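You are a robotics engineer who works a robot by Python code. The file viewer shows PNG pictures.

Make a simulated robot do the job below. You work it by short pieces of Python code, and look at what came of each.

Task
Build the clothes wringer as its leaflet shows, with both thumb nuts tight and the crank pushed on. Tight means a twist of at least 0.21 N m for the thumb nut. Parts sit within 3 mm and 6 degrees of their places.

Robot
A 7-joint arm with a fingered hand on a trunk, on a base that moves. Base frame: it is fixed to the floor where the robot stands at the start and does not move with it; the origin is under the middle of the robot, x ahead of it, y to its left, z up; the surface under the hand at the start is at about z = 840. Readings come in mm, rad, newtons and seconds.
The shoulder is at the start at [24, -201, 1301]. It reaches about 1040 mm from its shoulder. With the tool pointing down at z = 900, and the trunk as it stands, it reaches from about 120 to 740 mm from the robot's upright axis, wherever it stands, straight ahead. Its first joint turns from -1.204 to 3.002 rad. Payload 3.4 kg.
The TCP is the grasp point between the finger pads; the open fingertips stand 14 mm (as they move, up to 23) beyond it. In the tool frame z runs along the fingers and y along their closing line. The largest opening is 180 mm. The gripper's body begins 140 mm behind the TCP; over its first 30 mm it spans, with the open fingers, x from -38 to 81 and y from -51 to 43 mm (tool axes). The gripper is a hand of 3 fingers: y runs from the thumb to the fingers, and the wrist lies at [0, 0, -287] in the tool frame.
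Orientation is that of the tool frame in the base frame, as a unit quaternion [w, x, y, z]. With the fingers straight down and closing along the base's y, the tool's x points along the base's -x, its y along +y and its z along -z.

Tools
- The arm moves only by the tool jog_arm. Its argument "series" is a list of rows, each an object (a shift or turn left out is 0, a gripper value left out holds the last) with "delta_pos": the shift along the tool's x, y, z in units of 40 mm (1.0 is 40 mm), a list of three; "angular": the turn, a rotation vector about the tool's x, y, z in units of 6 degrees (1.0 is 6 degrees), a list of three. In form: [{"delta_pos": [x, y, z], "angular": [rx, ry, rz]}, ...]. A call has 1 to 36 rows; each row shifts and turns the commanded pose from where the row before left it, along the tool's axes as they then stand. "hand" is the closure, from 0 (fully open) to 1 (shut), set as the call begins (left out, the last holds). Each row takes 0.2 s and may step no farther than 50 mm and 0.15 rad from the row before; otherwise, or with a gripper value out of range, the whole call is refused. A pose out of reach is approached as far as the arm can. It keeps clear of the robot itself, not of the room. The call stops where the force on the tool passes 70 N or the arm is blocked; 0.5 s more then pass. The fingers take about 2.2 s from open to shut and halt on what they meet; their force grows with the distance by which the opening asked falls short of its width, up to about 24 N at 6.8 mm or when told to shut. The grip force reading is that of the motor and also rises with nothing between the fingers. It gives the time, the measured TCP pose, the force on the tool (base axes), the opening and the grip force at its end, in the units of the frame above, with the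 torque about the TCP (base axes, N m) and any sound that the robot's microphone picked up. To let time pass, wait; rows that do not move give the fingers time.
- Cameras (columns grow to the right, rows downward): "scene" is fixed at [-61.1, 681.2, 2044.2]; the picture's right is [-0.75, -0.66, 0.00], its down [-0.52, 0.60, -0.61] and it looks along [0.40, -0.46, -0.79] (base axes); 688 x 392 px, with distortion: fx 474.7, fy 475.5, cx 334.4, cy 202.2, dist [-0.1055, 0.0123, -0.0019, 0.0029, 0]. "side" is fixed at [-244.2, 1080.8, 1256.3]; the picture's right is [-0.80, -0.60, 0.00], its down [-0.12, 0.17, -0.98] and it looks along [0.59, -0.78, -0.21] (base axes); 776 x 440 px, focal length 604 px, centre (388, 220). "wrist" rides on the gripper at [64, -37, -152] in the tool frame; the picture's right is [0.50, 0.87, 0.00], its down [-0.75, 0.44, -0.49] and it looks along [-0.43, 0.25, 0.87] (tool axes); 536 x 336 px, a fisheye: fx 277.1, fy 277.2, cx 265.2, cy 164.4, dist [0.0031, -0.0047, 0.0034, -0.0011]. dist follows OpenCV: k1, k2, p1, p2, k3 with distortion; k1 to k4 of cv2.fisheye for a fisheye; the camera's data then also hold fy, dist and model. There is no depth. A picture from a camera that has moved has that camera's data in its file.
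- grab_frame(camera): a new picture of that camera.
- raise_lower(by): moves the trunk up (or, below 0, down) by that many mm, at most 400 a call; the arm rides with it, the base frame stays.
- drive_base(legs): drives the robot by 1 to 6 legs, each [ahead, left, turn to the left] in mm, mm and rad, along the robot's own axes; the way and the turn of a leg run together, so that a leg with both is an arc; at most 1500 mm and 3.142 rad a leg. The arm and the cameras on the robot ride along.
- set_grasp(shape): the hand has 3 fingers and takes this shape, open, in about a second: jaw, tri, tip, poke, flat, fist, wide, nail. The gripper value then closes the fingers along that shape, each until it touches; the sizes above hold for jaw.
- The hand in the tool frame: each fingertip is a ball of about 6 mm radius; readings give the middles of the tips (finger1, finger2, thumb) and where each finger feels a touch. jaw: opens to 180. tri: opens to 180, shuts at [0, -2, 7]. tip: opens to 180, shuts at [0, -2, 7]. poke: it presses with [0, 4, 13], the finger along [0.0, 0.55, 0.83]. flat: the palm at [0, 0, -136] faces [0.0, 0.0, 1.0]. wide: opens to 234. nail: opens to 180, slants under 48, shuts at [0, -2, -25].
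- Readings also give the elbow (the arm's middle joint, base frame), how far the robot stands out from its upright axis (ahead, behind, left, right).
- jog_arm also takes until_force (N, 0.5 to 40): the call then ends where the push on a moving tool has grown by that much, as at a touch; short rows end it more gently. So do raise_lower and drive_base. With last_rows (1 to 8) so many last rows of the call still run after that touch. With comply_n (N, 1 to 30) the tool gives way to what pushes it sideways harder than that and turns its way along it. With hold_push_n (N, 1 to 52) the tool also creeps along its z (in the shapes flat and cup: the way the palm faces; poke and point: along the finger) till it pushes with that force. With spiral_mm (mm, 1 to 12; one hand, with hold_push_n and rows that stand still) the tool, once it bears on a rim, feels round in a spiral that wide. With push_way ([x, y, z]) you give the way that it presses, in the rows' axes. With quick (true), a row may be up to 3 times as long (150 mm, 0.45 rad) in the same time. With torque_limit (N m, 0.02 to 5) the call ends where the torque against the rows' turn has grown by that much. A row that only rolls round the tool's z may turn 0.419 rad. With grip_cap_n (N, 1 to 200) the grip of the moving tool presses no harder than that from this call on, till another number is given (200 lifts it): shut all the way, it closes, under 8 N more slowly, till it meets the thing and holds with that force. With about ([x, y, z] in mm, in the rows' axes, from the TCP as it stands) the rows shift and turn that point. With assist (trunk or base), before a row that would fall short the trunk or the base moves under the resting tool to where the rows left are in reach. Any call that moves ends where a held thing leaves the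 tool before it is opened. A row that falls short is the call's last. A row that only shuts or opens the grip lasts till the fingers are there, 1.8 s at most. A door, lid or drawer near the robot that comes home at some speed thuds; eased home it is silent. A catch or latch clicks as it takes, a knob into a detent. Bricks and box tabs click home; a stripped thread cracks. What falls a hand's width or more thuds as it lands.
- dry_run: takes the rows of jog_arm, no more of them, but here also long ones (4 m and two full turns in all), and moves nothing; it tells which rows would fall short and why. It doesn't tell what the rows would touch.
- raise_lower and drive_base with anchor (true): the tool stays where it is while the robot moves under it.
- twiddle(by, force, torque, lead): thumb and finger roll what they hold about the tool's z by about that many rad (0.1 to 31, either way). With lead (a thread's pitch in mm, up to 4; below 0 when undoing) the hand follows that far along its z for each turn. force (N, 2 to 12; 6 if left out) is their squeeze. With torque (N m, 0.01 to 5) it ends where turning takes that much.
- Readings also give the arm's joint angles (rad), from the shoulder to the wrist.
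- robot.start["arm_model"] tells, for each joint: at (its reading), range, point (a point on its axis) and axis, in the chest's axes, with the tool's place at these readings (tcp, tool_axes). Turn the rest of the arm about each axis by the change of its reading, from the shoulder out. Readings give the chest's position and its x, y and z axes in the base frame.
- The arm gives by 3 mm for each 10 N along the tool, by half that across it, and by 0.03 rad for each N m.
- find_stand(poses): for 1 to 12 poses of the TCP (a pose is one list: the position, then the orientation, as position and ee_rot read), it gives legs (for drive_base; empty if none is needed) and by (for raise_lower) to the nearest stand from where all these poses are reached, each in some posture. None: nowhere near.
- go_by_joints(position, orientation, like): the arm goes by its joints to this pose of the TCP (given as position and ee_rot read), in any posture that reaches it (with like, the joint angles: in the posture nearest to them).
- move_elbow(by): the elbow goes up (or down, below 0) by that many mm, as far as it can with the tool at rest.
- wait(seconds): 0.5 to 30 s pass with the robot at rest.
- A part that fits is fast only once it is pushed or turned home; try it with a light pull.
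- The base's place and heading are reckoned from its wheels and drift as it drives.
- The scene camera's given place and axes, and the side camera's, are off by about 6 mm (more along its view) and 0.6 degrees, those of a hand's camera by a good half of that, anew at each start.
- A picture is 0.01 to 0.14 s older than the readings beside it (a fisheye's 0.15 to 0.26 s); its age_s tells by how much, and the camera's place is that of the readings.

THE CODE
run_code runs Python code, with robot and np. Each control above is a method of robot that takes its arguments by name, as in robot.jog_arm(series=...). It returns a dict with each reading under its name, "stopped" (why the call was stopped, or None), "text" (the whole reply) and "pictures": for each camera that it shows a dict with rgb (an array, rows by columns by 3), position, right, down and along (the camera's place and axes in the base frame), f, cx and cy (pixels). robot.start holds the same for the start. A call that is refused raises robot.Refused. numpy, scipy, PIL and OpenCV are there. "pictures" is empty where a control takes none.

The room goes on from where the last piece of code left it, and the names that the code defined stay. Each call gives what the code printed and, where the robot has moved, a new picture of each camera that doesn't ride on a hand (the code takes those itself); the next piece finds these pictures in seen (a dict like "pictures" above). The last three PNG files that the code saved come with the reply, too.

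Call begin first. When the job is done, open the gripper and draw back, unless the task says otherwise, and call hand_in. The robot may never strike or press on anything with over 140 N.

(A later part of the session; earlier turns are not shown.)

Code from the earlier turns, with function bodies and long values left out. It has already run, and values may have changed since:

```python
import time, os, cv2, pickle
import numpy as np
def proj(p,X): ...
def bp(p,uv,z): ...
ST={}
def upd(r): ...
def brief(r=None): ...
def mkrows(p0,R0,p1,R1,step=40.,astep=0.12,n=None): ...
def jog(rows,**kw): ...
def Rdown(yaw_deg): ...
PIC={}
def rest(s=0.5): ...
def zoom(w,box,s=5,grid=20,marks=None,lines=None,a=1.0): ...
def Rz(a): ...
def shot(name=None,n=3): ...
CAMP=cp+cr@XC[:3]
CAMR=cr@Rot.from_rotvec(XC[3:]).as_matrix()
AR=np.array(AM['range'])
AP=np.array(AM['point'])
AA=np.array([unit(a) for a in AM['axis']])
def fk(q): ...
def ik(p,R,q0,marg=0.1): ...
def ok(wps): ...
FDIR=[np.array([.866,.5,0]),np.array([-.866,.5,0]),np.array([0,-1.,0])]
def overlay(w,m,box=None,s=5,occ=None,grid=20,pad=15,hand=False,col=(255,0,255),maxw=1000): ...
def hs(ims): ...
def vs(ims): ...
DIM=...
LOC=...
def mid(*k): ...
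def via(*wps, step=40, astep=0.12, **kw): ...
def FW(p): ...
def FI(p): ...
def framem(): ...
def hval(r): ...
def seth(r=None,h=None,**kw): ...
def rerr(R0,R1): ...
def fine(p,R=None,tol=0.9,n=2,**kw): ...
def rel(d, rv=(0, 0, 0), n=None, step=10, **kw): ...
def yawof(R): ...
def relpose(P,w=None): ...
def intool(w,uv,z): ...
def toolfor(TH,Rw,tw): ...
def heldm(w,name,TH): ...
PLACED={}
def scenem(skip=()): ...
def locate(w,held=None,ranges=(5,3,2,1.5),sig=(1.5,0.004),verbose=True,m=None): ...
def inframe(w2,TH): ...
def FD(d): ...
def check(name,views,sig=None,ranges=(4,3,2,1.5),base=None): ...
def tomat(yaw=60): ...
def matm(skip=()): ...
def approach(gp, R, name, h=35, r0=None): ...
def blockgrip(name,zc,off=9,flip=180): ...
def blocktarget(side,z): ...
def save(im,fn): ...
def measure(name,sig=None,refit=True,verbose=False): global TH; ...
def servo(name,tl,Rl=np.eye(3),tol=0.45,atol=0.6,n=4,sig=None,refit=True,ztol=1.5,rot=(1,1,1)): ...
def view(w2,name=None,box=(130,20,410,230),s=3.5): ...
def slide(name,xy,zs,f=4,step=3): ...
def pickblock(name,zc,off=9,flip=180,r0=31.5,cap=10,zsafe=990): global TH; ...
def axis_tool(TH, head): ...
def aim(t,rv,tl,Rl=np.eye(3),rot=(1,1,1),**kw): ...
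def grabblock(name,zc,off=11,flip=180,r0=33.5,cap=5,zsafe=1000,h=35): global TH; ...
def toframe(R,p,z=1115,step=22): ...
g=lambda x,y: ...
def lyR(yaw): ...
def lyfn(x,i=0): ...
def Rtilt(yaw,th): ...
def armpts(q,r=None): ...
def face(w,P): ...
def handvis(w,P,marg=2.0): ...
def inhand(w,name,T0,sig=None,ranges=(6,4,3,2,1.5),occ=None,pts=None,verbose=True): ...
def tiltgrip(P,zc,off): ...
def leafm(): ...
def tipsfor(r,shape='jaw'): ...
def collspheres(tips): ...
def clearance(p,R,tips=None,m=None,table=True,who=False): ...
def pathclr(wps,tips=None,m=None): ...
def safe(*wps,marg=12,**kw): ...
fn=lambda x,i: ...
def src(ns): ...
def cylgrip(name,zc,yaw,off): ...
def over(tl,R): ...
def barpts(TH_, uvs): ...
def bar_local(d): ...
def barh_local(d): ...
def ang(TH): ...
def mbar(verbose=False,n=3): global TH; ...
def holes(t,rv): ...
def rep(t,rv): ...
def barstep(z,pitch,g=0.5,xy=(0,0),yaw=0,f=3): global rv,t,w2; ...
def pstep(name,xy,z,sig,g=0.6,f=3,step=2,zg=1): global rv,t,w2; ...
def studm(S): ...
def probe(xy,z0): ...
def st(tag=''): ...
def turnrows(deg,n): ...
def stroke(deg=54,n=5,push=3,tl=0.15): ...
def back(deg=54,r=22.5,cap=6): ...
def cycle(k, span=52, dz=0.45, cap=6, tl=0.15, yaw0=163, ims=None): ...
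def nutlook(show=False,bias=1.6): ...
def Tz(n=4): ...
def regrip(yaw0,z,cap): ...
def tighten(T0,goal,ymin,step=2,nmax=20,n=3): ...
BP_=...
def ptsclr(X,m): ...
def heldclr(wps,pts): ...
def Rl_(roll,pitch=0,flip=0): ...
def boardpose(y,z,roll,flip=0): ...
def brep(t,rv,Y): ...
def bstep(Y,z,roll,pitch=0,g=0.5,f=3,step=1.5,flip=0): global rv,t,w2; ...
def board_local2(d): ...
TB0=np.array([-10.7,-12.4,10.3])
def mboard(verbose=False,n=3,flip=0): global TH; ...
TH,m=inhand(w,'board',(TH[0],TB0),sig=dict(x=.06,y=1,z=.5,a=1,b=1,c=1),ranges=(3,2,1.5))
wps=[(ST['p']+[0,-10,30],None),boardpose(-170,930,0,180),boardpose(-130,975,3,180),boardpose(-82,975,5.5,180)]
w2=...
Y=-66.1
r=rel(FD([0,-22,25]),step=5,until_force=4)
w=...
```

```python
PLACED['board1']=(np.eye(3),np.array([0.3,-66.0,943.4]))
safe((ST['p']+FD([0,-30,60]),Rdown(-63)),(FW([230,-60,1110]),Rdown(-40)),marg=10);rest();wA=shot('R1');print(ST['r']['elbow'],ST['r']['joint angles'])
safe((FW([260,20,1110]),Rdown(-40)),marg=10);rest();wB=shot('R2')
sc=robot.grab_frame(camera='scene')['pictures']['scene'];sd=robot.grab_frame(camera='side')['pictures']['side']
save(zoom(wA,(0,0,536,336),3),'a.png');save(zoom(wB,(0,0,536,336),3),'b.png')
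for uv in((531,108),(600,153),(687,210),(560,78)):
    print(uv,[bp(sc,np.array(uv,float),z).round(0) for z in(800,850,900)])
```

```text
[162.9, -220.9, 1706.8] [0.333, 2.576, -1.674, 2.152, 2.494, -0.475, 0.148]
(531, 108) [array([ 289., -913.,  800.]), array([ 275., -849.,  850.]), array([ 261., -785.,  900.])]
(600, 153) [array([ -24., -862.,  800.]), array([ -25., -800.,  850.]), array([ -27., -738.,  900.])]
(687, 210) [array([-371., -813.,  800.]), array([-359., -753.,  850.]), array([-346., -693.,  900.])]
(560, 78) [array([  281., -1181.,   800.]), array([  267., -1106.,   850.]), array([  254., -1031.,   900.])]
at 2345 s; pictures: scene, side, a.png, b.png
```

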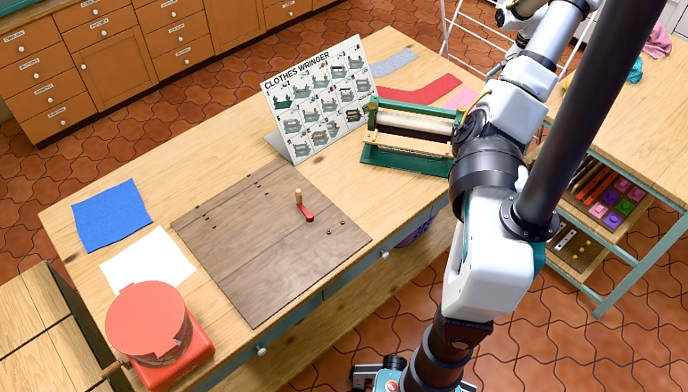

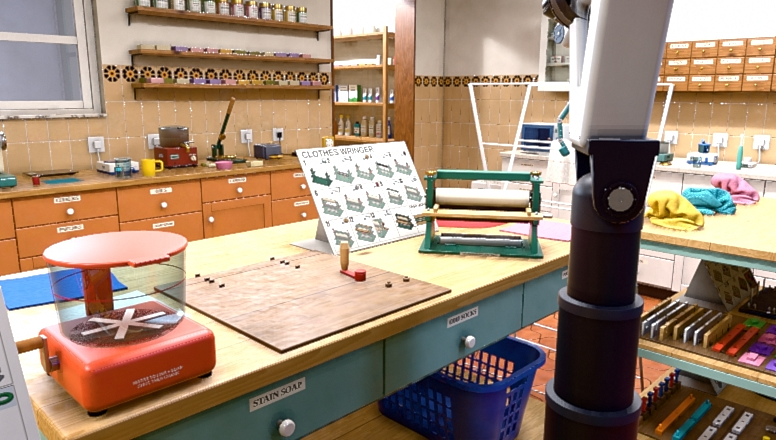

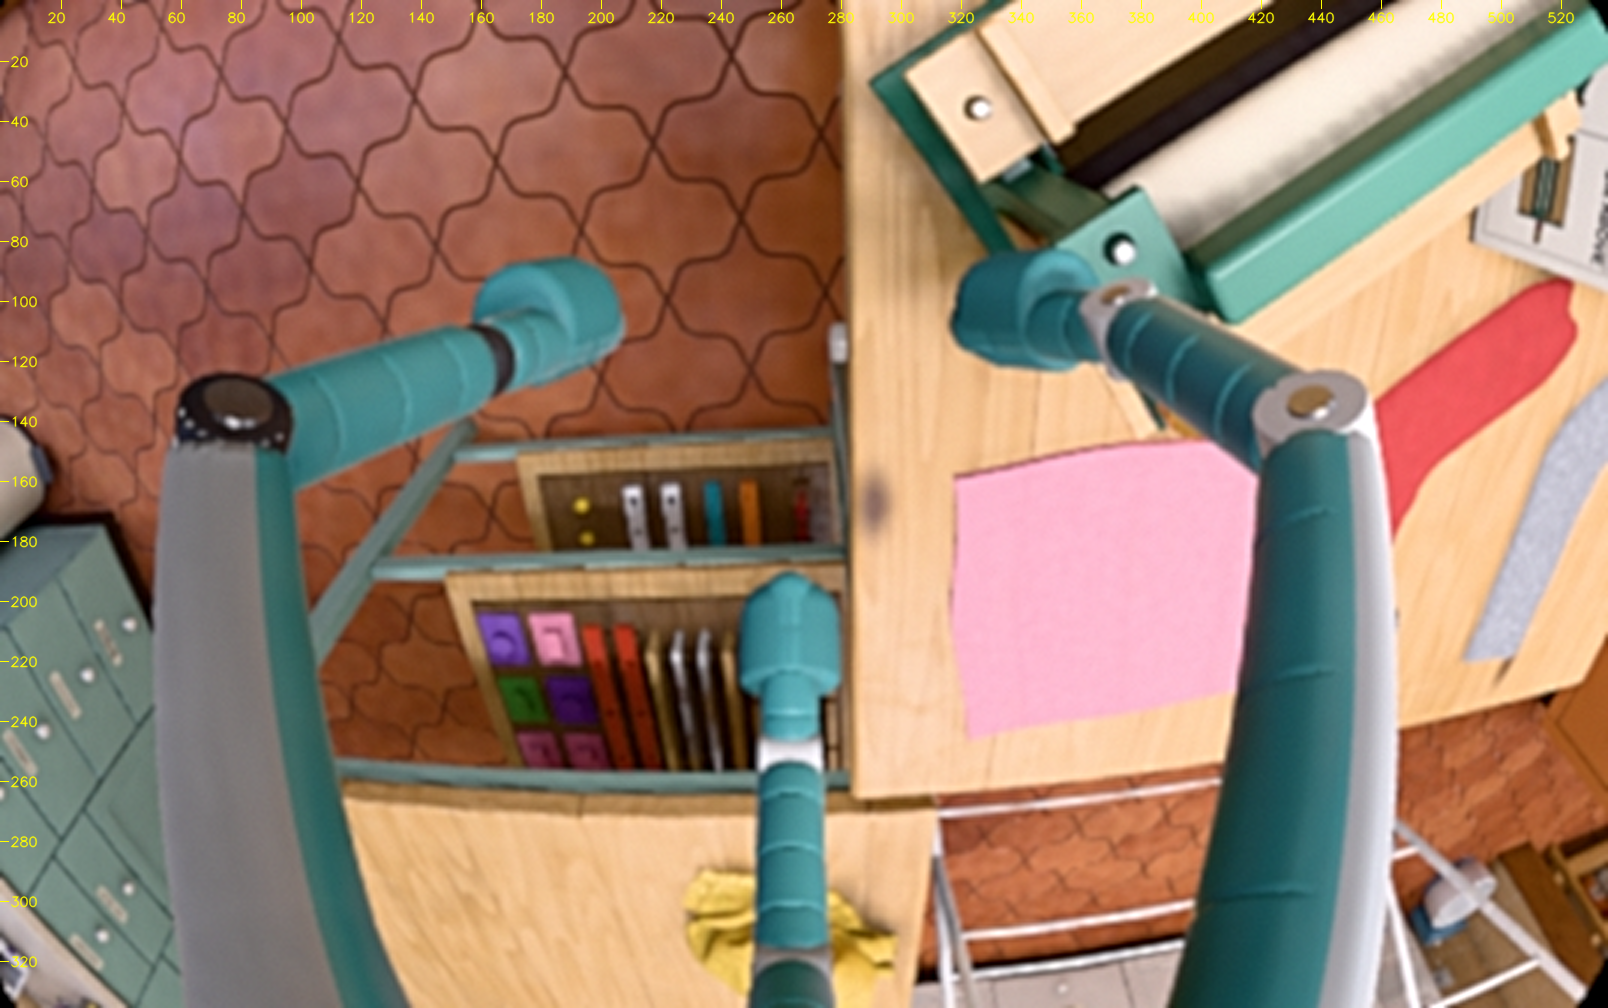

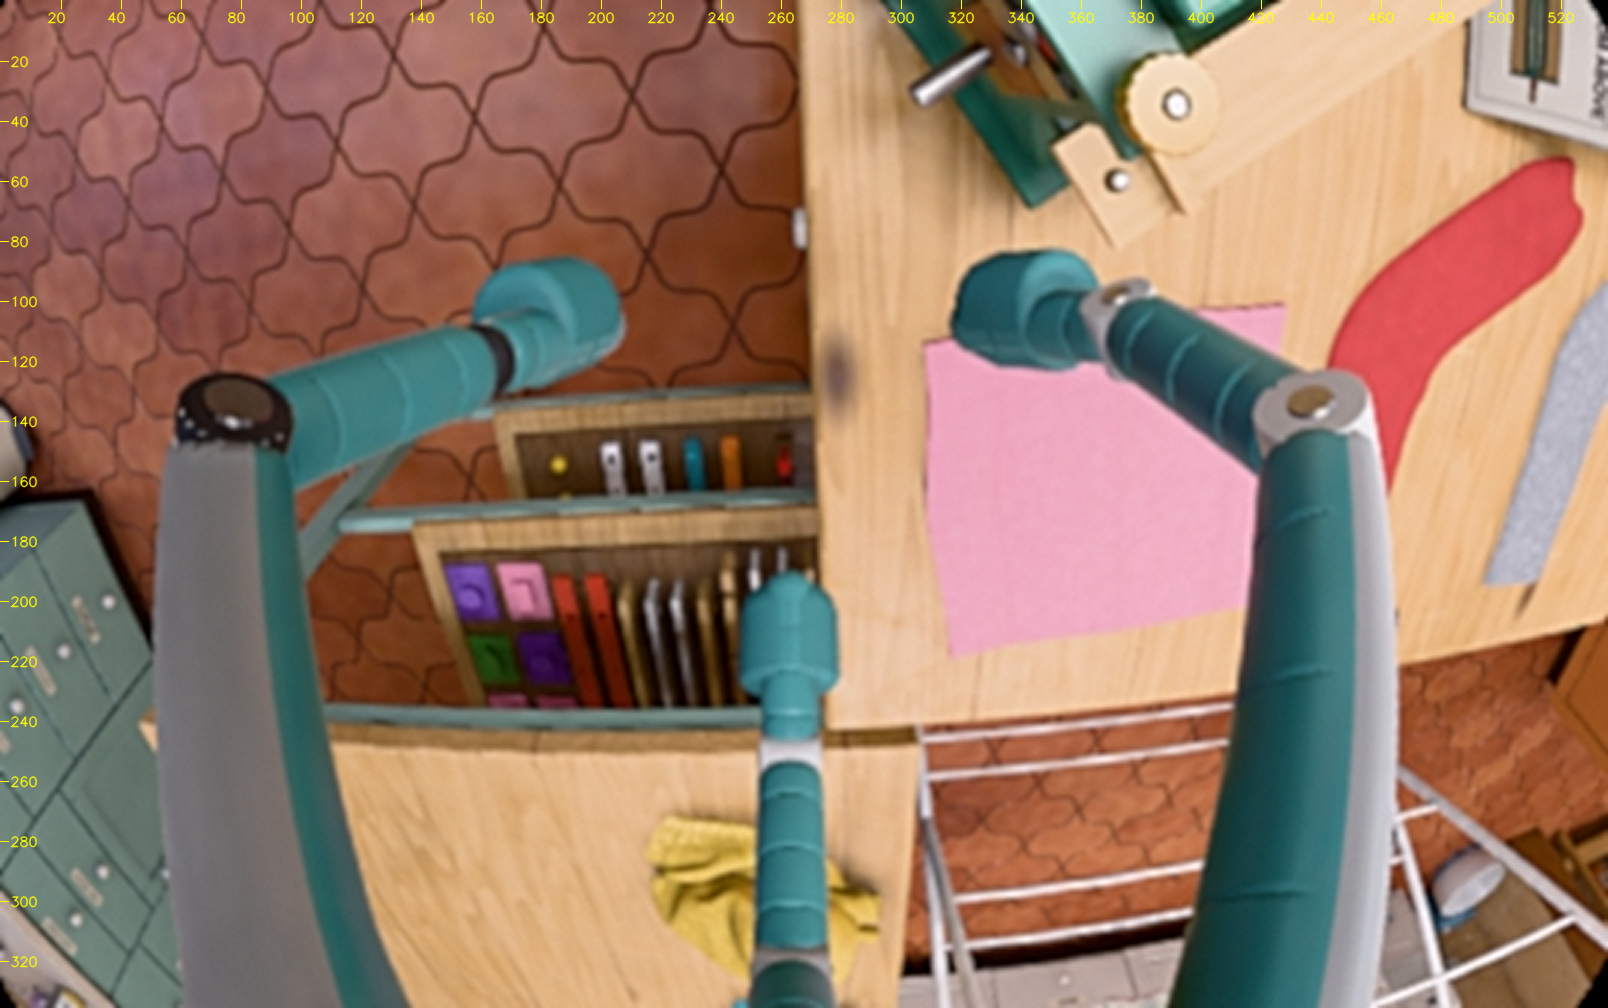

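```python
import inspect
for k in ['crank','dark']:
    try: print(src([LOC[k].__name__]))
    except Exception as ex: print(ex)
print(DIM)
print(PLACED['dark'])
print(CAMP,CAMR, FDIR)
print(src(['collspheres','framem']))
a=robot.grab_frame(camera='scene')['pictures']['scene'];b=robot.grab_frame(camera='side')['pictures']['side']
save(cv2.resize(a['rgb'],None,fx=1.6,fy=1.6,interpolation=cv2.INTER_CUBIC),'a.png');save(cv2.resize(b['rgb'],None,fx=1.6,fy=1.6,interpolation=cv2.INTER_CUBIC),'b.png')
print([k for k in PIC])
```

```text
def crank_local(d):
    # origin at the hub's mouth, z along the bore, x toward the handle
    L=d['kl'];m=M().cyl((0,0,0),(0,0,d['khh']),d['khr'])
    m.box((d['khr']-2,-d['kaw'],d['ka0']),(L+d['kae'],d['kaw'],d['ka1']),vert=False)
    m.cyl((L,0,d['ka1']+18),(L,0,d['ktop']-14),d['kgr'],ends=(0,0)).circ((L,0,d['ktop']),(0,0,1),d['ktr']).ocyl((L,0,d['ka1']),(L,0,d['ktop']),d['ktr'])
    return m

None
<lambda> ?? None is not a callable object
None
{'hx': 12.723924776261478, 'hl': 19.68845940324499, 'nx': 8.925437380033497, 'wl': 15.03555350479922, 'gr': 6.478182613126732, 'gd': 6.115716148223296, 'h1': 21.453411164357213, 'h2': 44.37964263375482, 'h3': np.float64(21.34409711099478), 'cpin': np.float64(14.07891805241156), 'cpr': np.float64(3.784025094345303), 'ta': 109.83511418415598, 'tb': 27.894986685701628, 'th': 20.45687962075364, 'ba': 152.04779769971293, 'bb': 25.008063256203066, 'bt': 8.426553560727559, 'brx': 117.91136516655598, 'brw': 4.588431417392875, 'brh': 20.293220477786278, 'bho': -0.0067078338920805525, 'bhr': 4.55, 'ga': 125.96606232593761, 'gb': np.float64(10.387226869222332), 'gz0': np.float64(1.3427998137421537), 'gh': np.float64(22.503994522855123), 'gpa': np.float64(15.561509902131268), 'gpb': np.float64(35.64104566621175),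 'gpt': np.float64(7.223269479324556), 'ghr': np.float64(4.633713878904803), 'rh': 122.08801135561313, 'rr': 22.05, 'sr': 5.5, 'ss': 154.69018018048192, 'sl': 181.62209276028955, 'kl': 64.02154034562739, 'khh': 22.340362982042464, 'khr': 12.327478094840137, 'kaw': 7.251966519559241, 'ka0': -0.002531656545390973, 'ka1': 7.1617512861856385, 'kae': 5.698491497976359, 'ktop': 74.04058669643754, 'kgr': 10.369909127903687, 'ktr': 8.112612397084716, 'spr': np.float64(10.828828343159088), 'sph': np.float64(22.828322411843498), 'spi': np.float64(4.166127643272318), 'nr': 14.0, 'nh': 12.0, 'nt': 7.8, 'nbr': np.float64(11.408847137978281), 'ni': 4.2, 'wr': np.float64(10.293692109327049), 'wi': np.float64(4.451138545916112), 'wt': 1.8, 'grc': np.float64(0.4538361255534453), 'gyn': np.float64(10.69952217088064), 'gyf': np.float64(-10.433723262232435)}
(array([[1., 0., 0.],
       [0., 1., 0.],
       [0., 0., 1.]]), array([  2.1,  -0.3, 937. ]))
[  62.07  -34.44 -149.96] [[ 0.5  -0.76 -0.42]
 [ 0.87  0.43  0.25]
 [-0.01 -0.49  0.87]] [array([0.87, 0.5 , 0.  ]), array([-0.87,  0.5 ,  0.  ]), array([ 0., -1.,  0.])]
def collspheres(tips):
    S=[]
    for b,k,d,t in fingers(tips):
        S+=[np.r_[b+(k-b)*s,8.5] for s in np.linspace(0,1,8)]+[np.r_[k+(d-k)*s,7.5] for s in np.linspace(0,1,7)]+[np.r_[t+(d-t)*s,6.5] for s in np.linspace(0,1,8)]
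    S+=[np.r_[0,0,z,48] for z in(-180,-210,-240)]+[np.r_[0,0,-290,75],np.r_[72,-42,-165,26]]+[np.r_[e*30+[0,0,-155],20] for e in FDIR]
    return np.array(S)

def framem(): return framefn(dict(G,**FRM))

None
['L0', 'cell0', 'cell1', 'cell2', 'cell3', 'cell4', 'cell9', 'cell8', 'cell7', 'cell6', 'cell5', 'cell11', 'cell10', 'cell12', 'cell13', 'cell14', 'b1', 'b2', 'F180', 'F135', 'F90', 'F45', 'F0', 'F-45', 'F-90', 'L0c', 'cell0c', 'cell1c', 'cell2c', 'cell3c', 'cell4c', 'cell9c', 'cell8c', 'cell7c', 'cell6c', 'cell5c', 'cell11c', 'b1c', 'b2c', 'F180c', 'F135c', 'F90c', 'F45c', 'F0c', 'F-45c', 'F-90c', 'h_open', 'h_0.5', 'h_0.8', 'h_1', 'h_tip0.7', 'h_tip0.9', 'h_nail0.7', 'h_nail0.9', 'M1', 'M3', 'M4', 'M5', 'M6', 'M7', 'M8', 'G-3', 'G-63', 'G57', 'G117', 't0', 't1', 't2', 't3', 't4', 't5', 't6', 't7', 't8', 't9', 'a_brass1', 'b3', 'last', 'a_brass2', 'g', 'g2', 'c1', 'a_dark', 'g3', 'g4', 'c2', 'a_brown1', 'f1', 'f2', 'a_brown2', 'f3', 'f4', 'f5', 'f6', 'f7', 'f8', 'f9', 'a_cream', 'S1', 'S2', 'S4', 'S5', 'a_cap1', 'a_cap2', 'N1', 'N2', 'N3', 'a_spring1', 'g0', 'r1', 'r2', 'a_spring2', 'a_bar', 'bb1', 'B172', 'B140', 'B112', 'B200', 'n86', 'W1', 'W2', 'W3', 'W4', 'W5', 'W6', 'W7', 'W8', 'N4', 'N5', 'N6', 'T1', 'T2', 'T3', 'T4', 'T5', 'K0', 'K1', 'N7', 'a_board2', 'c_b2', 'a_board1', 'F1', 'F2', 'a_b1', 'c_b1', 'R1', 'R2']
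at 2345 s; pictures: a.png, b.png
```

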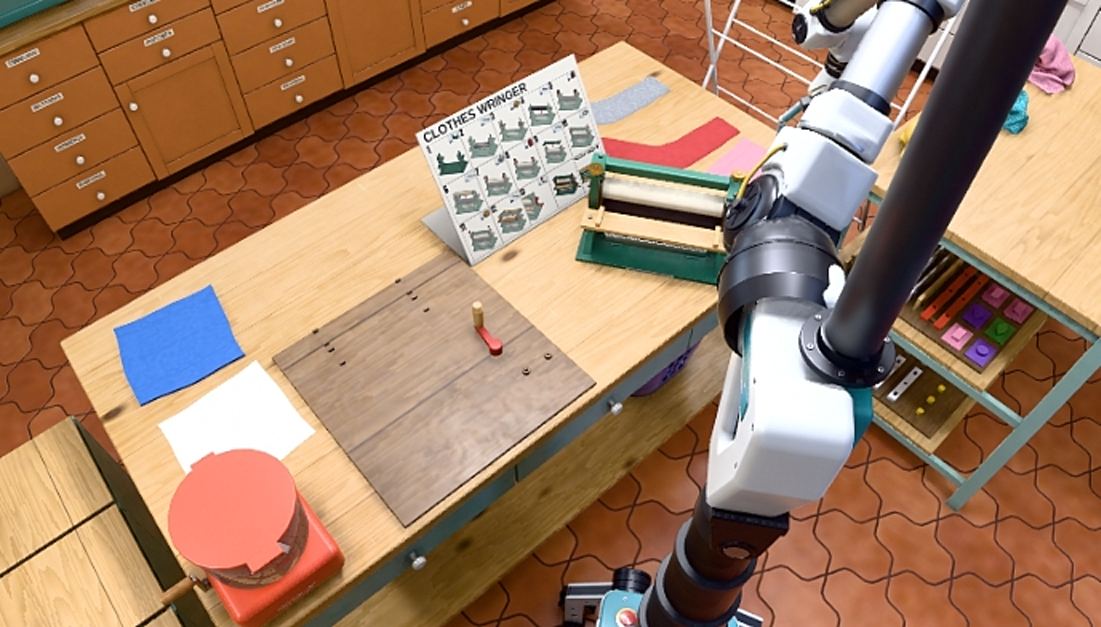

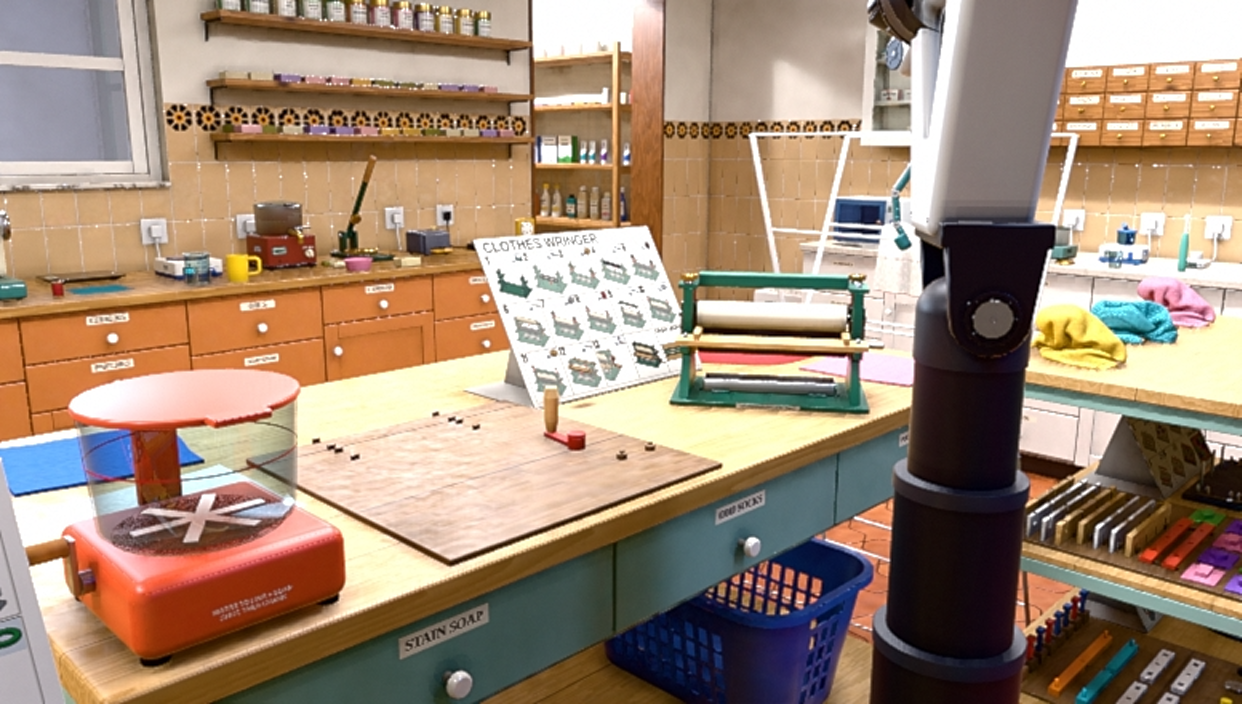

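```python
ims=[]
for k in ['cell12','cell13','cell14']:
    w=PIC[k];ims.append(cv2.resize(w['rgb'][40:300,120:420],None,fx=3.2,fy=3.2,interpolation=cv2.INTER_CUBIC))
for i,im in enumerate(ims): save(im,'abc'[i]+'.png')
```

```text
at 2345 s; pictures: a.png, b.png, c.png
```

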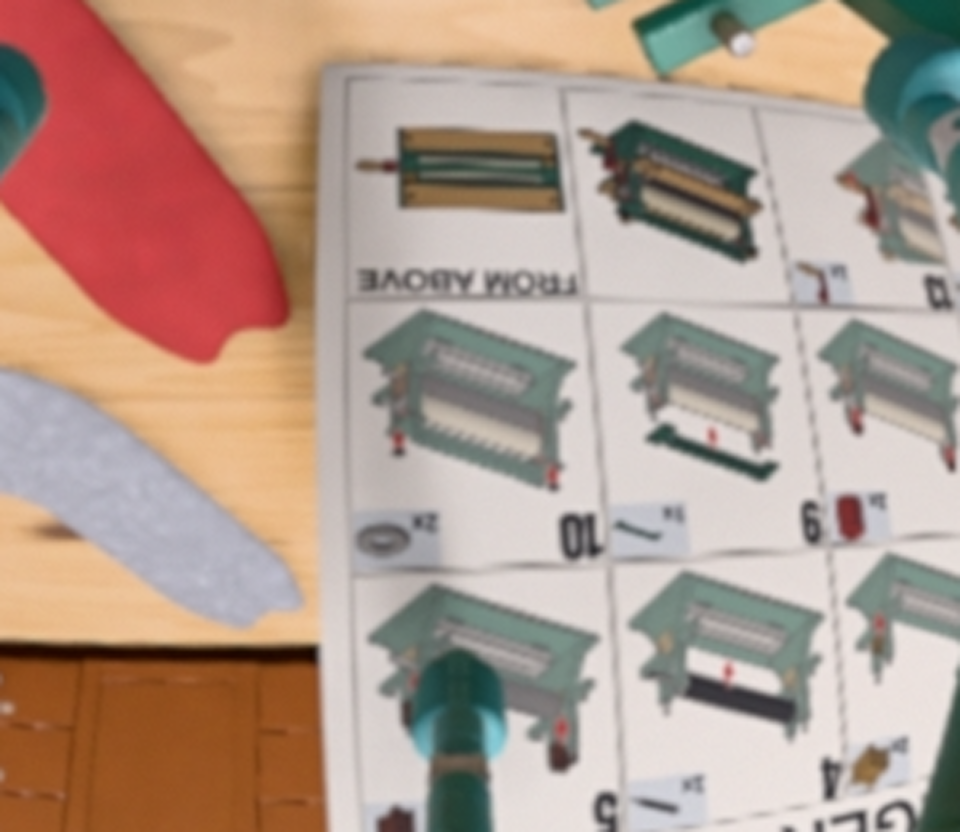

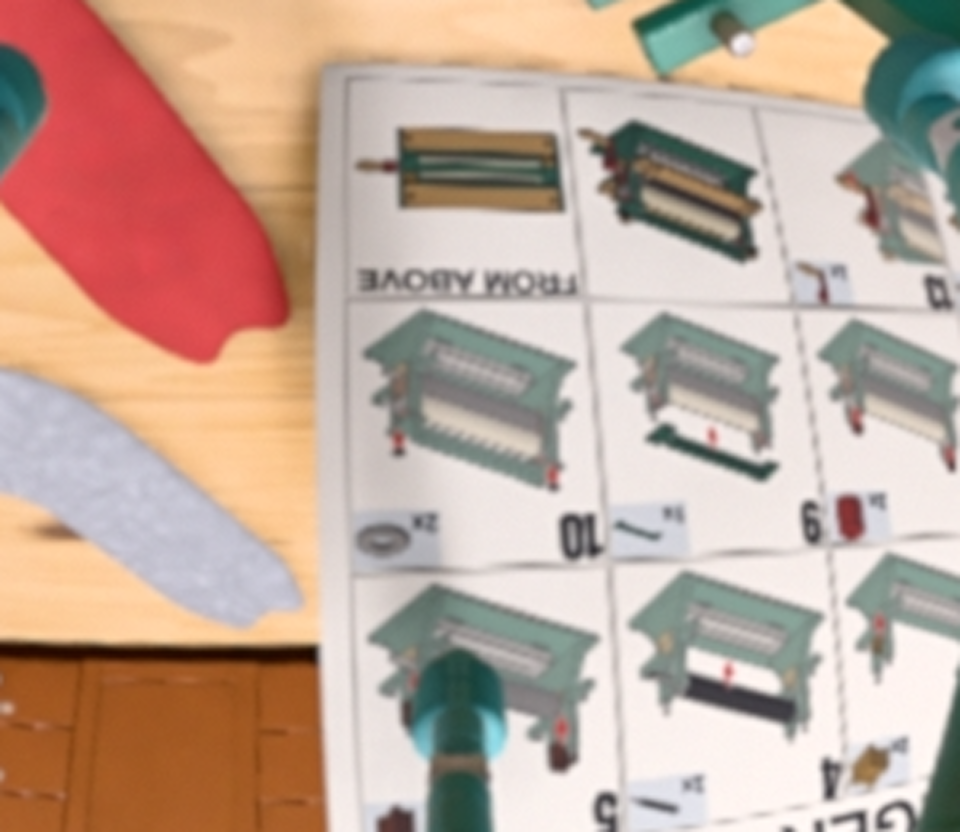

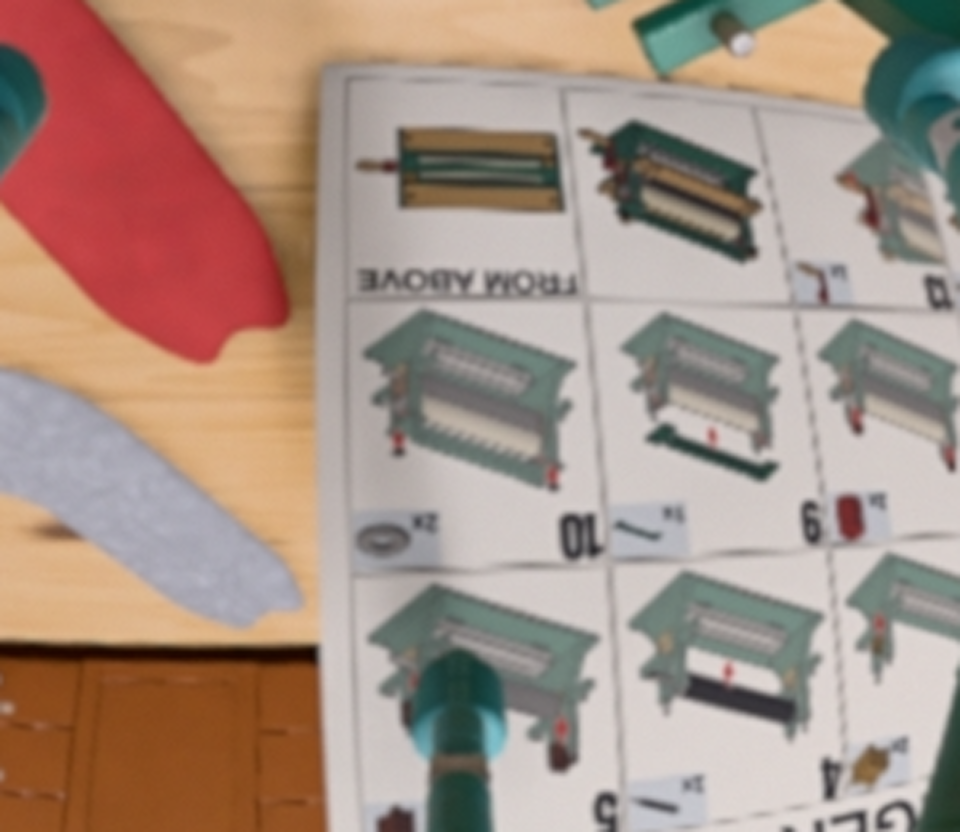

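```python
ims=[]
for k in ['cell11','b1','b2','b3','cell6','cell10']:
    w=PIC[k];ims.append(w['rgb'].copy())
save(vs([hs(ims[:2]),hs(ims[2:4]),hs(ims[4:])]) ,'a.png')
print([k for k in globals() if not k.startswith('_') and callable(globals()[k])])
```

```text
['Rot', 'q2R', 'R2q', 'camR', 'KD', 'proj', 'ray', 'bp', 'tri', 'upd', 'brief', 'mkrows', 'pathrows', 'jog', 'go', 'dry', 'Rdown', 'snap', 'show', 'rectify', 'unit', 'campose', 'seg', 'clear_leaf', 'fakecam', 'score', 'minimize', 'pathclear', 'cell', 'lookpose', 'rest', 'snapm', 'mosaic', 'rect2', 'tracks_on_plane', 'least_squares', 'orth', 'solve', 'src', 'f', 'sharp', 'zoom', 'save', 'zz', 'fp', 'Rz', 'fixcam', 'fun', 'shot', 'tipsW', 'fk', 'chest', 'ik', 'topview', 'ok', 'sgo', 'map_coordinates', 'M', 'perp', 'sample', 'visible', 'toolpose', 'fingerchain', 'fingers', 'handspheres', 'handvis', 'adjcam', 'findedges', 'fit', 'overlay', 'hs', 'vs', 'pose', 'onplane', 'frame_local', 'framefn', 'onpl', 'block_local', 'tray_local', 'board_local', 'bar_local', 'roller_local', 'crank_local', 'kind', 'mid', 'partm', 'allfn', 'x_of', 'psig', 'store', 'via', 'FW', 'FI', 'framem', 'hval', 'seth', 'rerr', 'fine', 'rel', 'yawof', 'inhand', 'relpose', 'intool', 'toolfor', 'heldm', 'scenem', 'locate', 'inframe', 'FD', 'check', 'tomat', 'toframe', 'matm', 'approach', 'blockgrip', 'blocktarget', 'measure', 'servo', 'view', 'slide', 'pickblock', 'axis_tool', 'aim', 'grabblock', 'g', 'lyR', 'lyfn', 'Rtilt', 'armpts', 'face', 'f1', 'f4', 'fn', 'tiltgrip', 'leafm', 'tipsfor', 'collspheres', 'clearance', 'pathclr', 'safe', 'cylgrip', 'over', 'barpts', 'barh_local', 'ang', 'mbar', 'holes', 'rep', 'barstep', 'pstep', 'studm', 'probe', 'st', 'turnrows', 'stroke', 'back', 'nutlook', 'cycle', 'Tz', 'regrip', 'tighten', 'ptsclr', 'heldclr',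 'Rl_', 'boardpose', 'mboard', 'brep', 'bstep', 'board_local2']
at 2345 s; pictures: a.png
```

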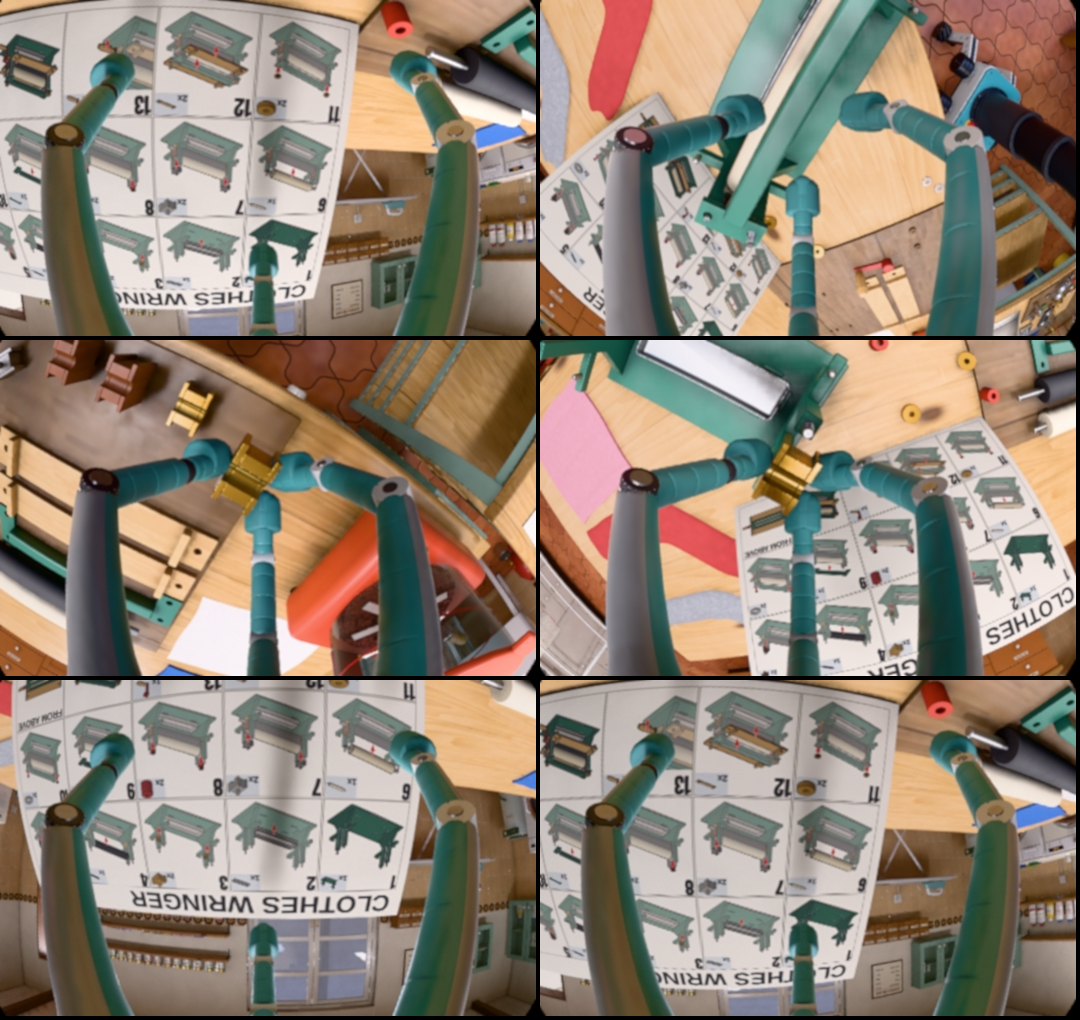

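```python
w=PIC['cell12'];im=zoom(w,(220,50,430,150),s=5.5,grid=0);save(im[::-1,::-1].copy(),'a.png')
import os;print([f for f in os.listdir('.') if f.endswith('.png')])
```

```text
['r.png', 'a.png', 'c.png', 's.png', 'w.png', 's2.png', 'b.png']
at 2345 s; pictures: a.png
```

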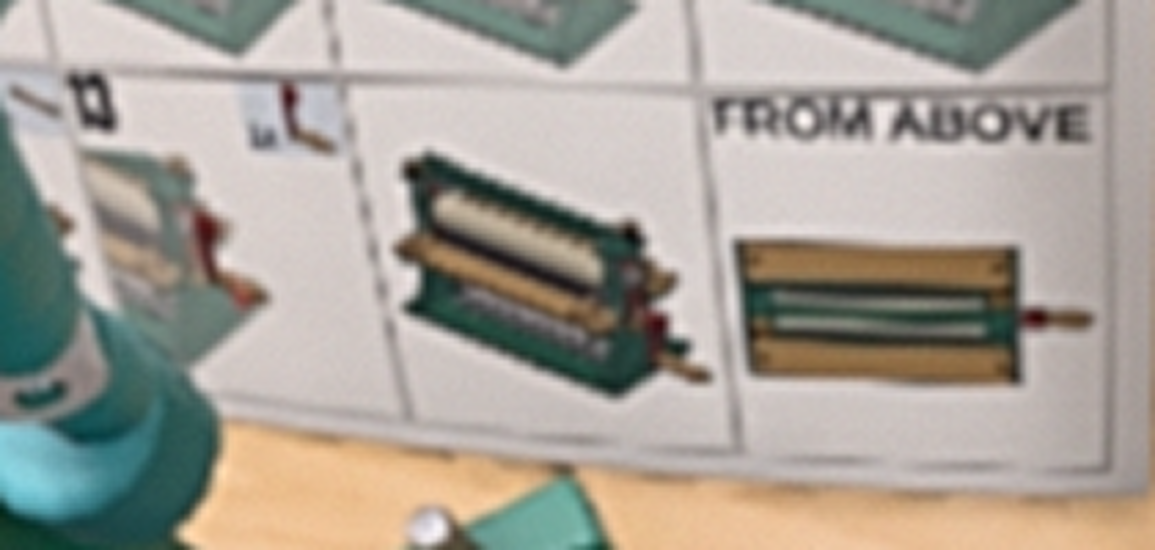

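```python
print(robot.start['chest position'],robot.start['chest axes'],robot.start['joint angles'])
print(AP.round(0));print(np.array(AA).round(2));print(AR)
def Rcr(gap):
    # tool z along -X of the frame, the tool direction at angle gap (deg from x) straight down
    z=FD([-1,0,0]);dn=np.array([0,0,-1.]);g=np.radians(gap);s=np.cross(z,dn)
    x=np.cos(g)*dn-np.sin(g)*s;y=np.cross(z,x);return np.c_[x,y,z]
rng=np.random.default_rng(0)
def iksols(p,R,stand,cz,n=14):
    cR=Rz(np.degrees(stand[2]));cP=np.r_[stand[:2],cz]+cR@np.r_[np.array(robot.start['chest position'])[:2],0]
    out=[]
    for i in range(n):
        q,e=ik(cR.T@(p-cP),cR.T@R,AR[:,0]+rng.random(7)*(AR[:,1]-AR[:,0]),marg=0.05)
        if e<1.5 and not any(np.abs(q-o[0]).max()<0.3 for o in out):
            pts=fk(q)[2]@cR.T+cP;out.append((q,np.minimum(q-AR[:,0],AR[:,1]-q).min(),pts[3]))
    return sorted(out,key=lambda o:-o[1])
for stand,cz in [((15,199,.52),1250),((15,199,.52),1150),((0,0,0),1300),((0,0,0),1400),((0,0,.3),1300)]:
    for gap in(90,210):
        for o in iksols(FW([190,0,937]),Rcr(gap),np.array(stand,float),cz,8)[:3]: print(stand,cz,gap,o[0].round(2),'marg %.2f'%o[1],'elbow',o[2].round(0))
```

```text
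[6.4, -7.9, 1300.2] [[0.9999, 0.0001, -0.0143], [0.0, 1.0, 0.0058], [0.0143, -0.0058, 0.9999]] [1.344, 1.546, -0.974, 2.323, 1.812, -1.838, -0.764]
[[  18. -118.    1.]
 [  18. -193.    2.]
 [  21. -309.    2.]
 [  57. -577.   14.]
 [ 154. -521.   52.]
 [ 362. -398.  117.]
 [ 363. -398.   62.]]
[[-0.   -1.    0.01]
 [-0.22 -0.01 -0.97]
 [ 0.02 -1.    0.  ]
 [-0.36 -0.01  0.93]
 [ 0.66  0.7   0.27]
 [ 0.72 -0.69  0.02]
 [ 0.01 -0.01 -1.  ]]
[[-1.15  2.97]
 [-0.4   2.57]
 [-2.57  2.57]
 [ 0.03  2.51]
 [-2.86  2.86]
 [-2.01  2.01]
 [-3.    3.  ]]
(15, 199, 0.52) 1250 90 [-0.67  0.35  1.7   0.84 -1.    1.84 -1.81] marg 0.17 elbow [  28. -215.  980.]
(15, 199, 0.52) 1250 90 [-1.03  0.35  1.08  0.95 -0.3   1.58 -2.07] marg 0.12 elbow [ -38. -248. 1058.]
(15, 199, 0.52) 1250 210 [-0.67  0.35  1.69  0.84 -0.99  1.83  2.37] marg 0.18 elbow [  26. -215.  981.]
(15, 199, 0.52) 1250 210 [-0.59  0.34  1.99  1.22  2.04 -1.87 -0.33] marg 0.14 elbow [  33. -202.  967.]
(15, 199, 0.52) 1250 210 [ 1.66  2.45 -2.5   0.91 -2.64 -1.64 -1.22] marg 0.07 elbow [  23. -329. 1202.]
(15, 199, 0.52) 1150 90 [-0.75  0.33  1.76  1.09 -0.9   1.75 -1.57] marg 0.25 elbow [   1. -220.  896.]
(15, 199, 0.52) 1150 90 [-0.64  0.34  2.08  1.43  2.13 -1.82  2.01] marg 0.18 elbow [  20. -209.  877.]
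(15, 199, 0.52) 1150 90 [-1.06  0.29  1.34  1.16 -0.42  1.53 -1.81] marg 0.09 elbow [ -65. -239.  971.]
(15, 199, 0.52) 1150 210 [-0.72  0.34  1.79  1.08 -0.94  1.77  2.63] marg 0.23 elbow [   8. -219.  892.]
(15, 199, 0.52) 1150 210 [-0.6   0.35  2.11  1.44  2.09 -1.86 -0.06] marg 0.15 elbow [  32. -208.  871.]
(0, 0, 0) 1300 90 [ 0.47  1.62 -1.79  1.61 -2.07 -1.35  0.13] marg 0.66 elbow [  24. -587. 1289.]
(0, 0, 0) 1300 90 [-0.69  0.31  0.64  1.65 -0.76  1.11 -1.92] marg 0.46 elbow [-186. -340. 1009.]
(0, 0, 0) 1300 90 [-0.88  0.49  0.77  1.9   2.55 -0.93  1.39] marg 0.27 elbow [-214. -403. 1075.]
(0, 0, 0) 1300 210 [ 0.53  1.62 -1.84  1.61 -2.07 -1.35 -1.96] marg 0.66 elbow [  23. -587. 1289.]
(0, 0, 0) 1300 210 [ 0.19  1.64 -1.67  1.96  1.13  1.35  0.8 ] marg 0.55 elbow [  22. -587. 1300.]
(0, 0, 0) 1300 210 [-0.73  0.34  0.61  1.66 -0.7   1.08  2.23] marg 0.43 elbow [-192. -350. 1019.]
(0, 0, 0) 1400 90 [ 0.58  1.33 -2.08  1.29 -1.93 -1.52  0.1 ] marg 0.48 elbow [  78. -568. 1295.]
(0, 0, 0) 1400 90 [-0.72  0.48  0.61  1.6   2.53 -1.05  1.2 ] marg 0.33 elbow [-174. -395. 1133.]
(0, 0, 0) 1400 90 [-0.18 -0.02  1.23  1.68  1.74 -1.69  1.61] marg 0.32 elbow [ -35. -227. 1021.]
(0, 0, 0) 1400 210 [-0.51  0.24  0.64  1.33 -0.87  1.29  2.12] marg 0.64 elbow [-134. -312. 1068.]
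(0, 0, 0) 1400 210 [-0.05  1.38 -1.44  1.67  1.11  1.37  0.84] marg 0.64 elbow [  24. -574. 1301.]
(0, 0, 0) 1400 210 [-0.68  0.45  0.34  1.39 -0.45  1.09  1.88] marg 0.47 elbow [-167. -381. 1119.]
(0, 0, 0.3) 1300 90 [-0.45 -0.06  1.35  1.57 -1.14  1.57 -1.71] marg 0.34 elbow [ -68. -242.  951.]
(0, 0, 0.3) 1300 90 [-0.81  0.04  1.19  1.9   2.33 -1.22  1.56] marg 0.34 elbow [-161. -309. 1030.]
(0, 0, 0.3) 1300 90 [-0.15  1.58 -1.69  1.56 -1.74 -1.84 -0.01] marg 0.17 elbow [ 189. -555. 1278.]
(0, 0, 0.3) 1300 210 [-0.39 -0.1   1.55  1.93  1.98 -1.62 -0.28] marg 0.31 elbow [ -56. -225.  944.]
(0, 0, 0.3) 1300 210 [ 0.22  1.62 -2.12  1.94  1.27  1.81  0.66] marg 0.20 elbow [ 183. -558. 1292.]
(0, 0, 0.3) 1300 210 [-0.11  1.61 -1.8   1.94  1.28  1.82  0.66] marg 0.18 elbow [ 189. -556. 1291.]
at 2345 s; pictures: none, as the robot has not moved
```

```python
print(robot.start['stands out'])
safe((np.array([300,-450,1160.]),Rdown(-30)),(np.array([480,-100,1160.]),Rdown(20)),(np.array([470,250,1160.]),Rdown(60)))
r=rest();print(r['text'])
a=robot.grab_frame(camera='scene')['pictures']['scene']
circ=lambda c,r:np.array([[c[0]+r*np.cos(t),c[1]+r*np.sin(t),0] for t in np.linspace(0,6.28,50)])
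im=cv2.resize(a['rgb'],None,fx=1.6,fy=1.6,interpolation=cv2.INTER_CUBIC)
for c,col in [((15,199),(255,0,255)),((-10,0),(0,255,255))]:
    cv2.polylines(im,[(proj(a,circ(c,350))*1.6).astype(np.int32)],False,col,1,cv2.LINE_AA)
save(im,'a.png')
```

```text
[463.0, 257.0, 239.0, 666.0]
DRY: would fall short: row 2, 3, 4, 5, 6, 7, 8, 9 (row 2: joint 2, 5 at its end (1 is at the shoulder); short by 68.0 mm and 0.14 rad; another posture of the arm reaches the last pose; with assist the robot looks for a place from which the rows are in reach)
Traceback (most recent call last):
  File "code197", line 2, in <module>
    safe((np.array([300,-450,1160.]),Rdown(-30)),(np.array([480,-100,1160.]),Rdown(20)),(np.array([470,250,1160.]),Rdown(60)))
    ~~~~^^^^^^^^^^^^^^^^^^^^^^^^^^^^^^^^^^^^^^^^^^^^^^^^^^^^^^^^^^^^^^^^^^^^^^^^^^^^^^^^^^^^^^^^^^^^^^^^^^^^^^^^^^^^^^^^^^^^^^
  File "code86", line 28, in safe
    return via(*wps,**kw)
  File "code33", line 5, in via
    if not ok(list(wps)): raise Exception('unreachable')
                          ^^^^^^^^^^^^^^^^^^^^^^^^^^^^^^
Exception: unreachable
at 2345 s; pictures: scene, side
```

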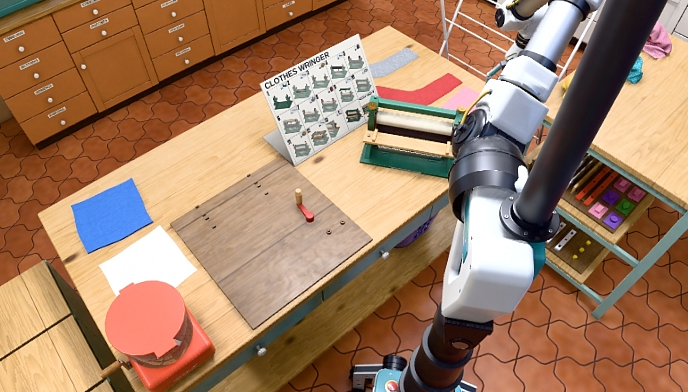

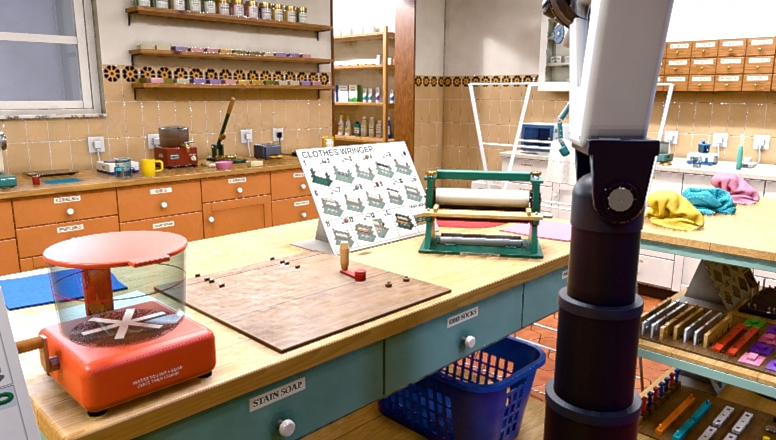

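```python
r=upd(robot.move_elbow(by=-150));print(r['joint angles'],r['elbow'],r['position'],r['stopped'])
for wps in [[(np.array([300,-450,1120.]),Rdown(-30)),(np.array([480,-150,1120.]),Rdown(20)),(np.array([520,250,1120.]),Rdown(60))],
            [(np.array([330,-300,1120.]),Rdown(-30)),(np.array([520,-100,1120.]),Rdown(0)),(np.array([520,250,1120.]),Rdown(60))],
            [(np.array([300,-450,1120.]),Rdown(0)),(np.array([540,-200,1120.]),Rdown(40)),(np.array([540,250,1120.]),Rdown(100))]]:
    print(ok(wps),pathclr(wps))
```

```text
[0.867, 2.573, -1.731, 1.906, 2.049, -0.895, 0.339] [46.7, -286.8, 1608.7] [285.9, -484.7, 1111.5] None
True [50.52 54.06 93.93]
DRY: would fall short: row 2, 3, 4 (row 2: joint 2, 5 at its end (1 is at the shoulder); short by 46.0 mm and 0.035 rad; another posture of the arm reaches the last pose; with assist the robot looks for a place from which the rows are in reach)
False [ 49.03  66.71 104.19]
True [51.08 54.24 56.07]
at 2347 s; pictures: scene, side
```

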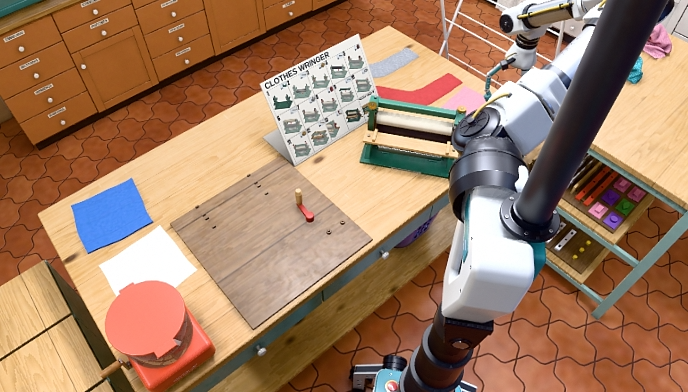

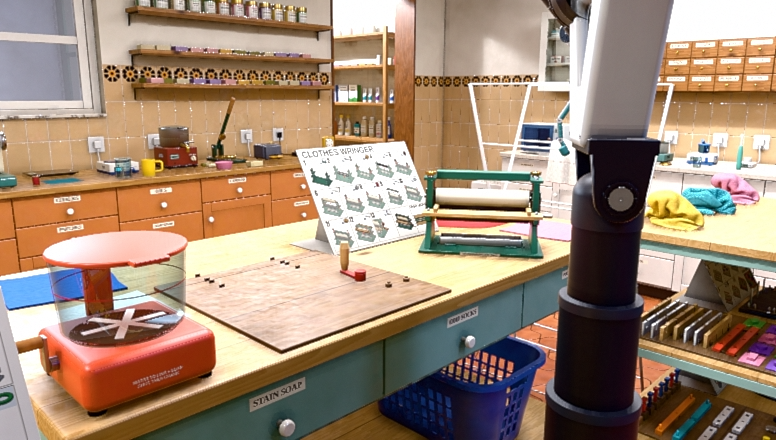

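```python
safe((np.array([300,-450,1130.]),Rdown(0)),(np.array([540,-200,1130.]),Rdown(40)),(np.array([540,300,1130.]),Rdown(100)))
r=rest();print(r['text'])
a=robot.grab_frame(camera='scene')['pictures']['scene']
circ=lambda c,r:np.array([[c[0]+r*np.cos(t),c[1]+r*np.sin(t),0] for t in np.linspace(0,6.28,50)])
im=cv2.resize(a['rgb'],None,fx=1.6,fy=1.6,interpolation=cv2.INTER_CUBIC)
for c,col in [((15,199),(255,0,255)),((-10,0),(0,255,255))]:
    cv2.polylines(im,[(proj(a,circ(c,350))*1.6).astype(np.int32)],False,col,1,cv2.LINE_AA)
save(im,'a.png')
```

```text
clock: 2354.8
position: [539.2, 299.7, 1127.4]
ee_rot: [0.001, -0.087, 0.996, 0.0]
contact_force: [0.4, 0.1, -0.1]
mean force: [-0.14, 0.01, 0.13]
wrist_torque: [0.03, -0.01, -0.01]
width: 76.0
finger_force: 0.0
shape: jaw
fingertips: [[38.4, 22.2, 6.5], [-37.5, 21.8, 6.6], [-0.2, -45.2, 6.6]]
joint angles: [-0.915, 2.498, 0.771, 2.108, 1.874, -1.028, -0.052]
elbow: [475.5, -15.3, 1597.0]
trunk travel left (down, up): [-522.0, 21.0]
robot x, y, heading: [15.4, 199.1, 0.52]
stands out: [585.0, 287.0, 251.0, 504.0]
chest position: [22.6, 194.7, 1415.5]
chest axes: [[0.8657, 0.5005, -0.003], [-0.5005, 0.8657, 0.0041], [0.0046, -0.0021, 1.0]]
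at 2355 s; pictures: scene, side, a.png
```

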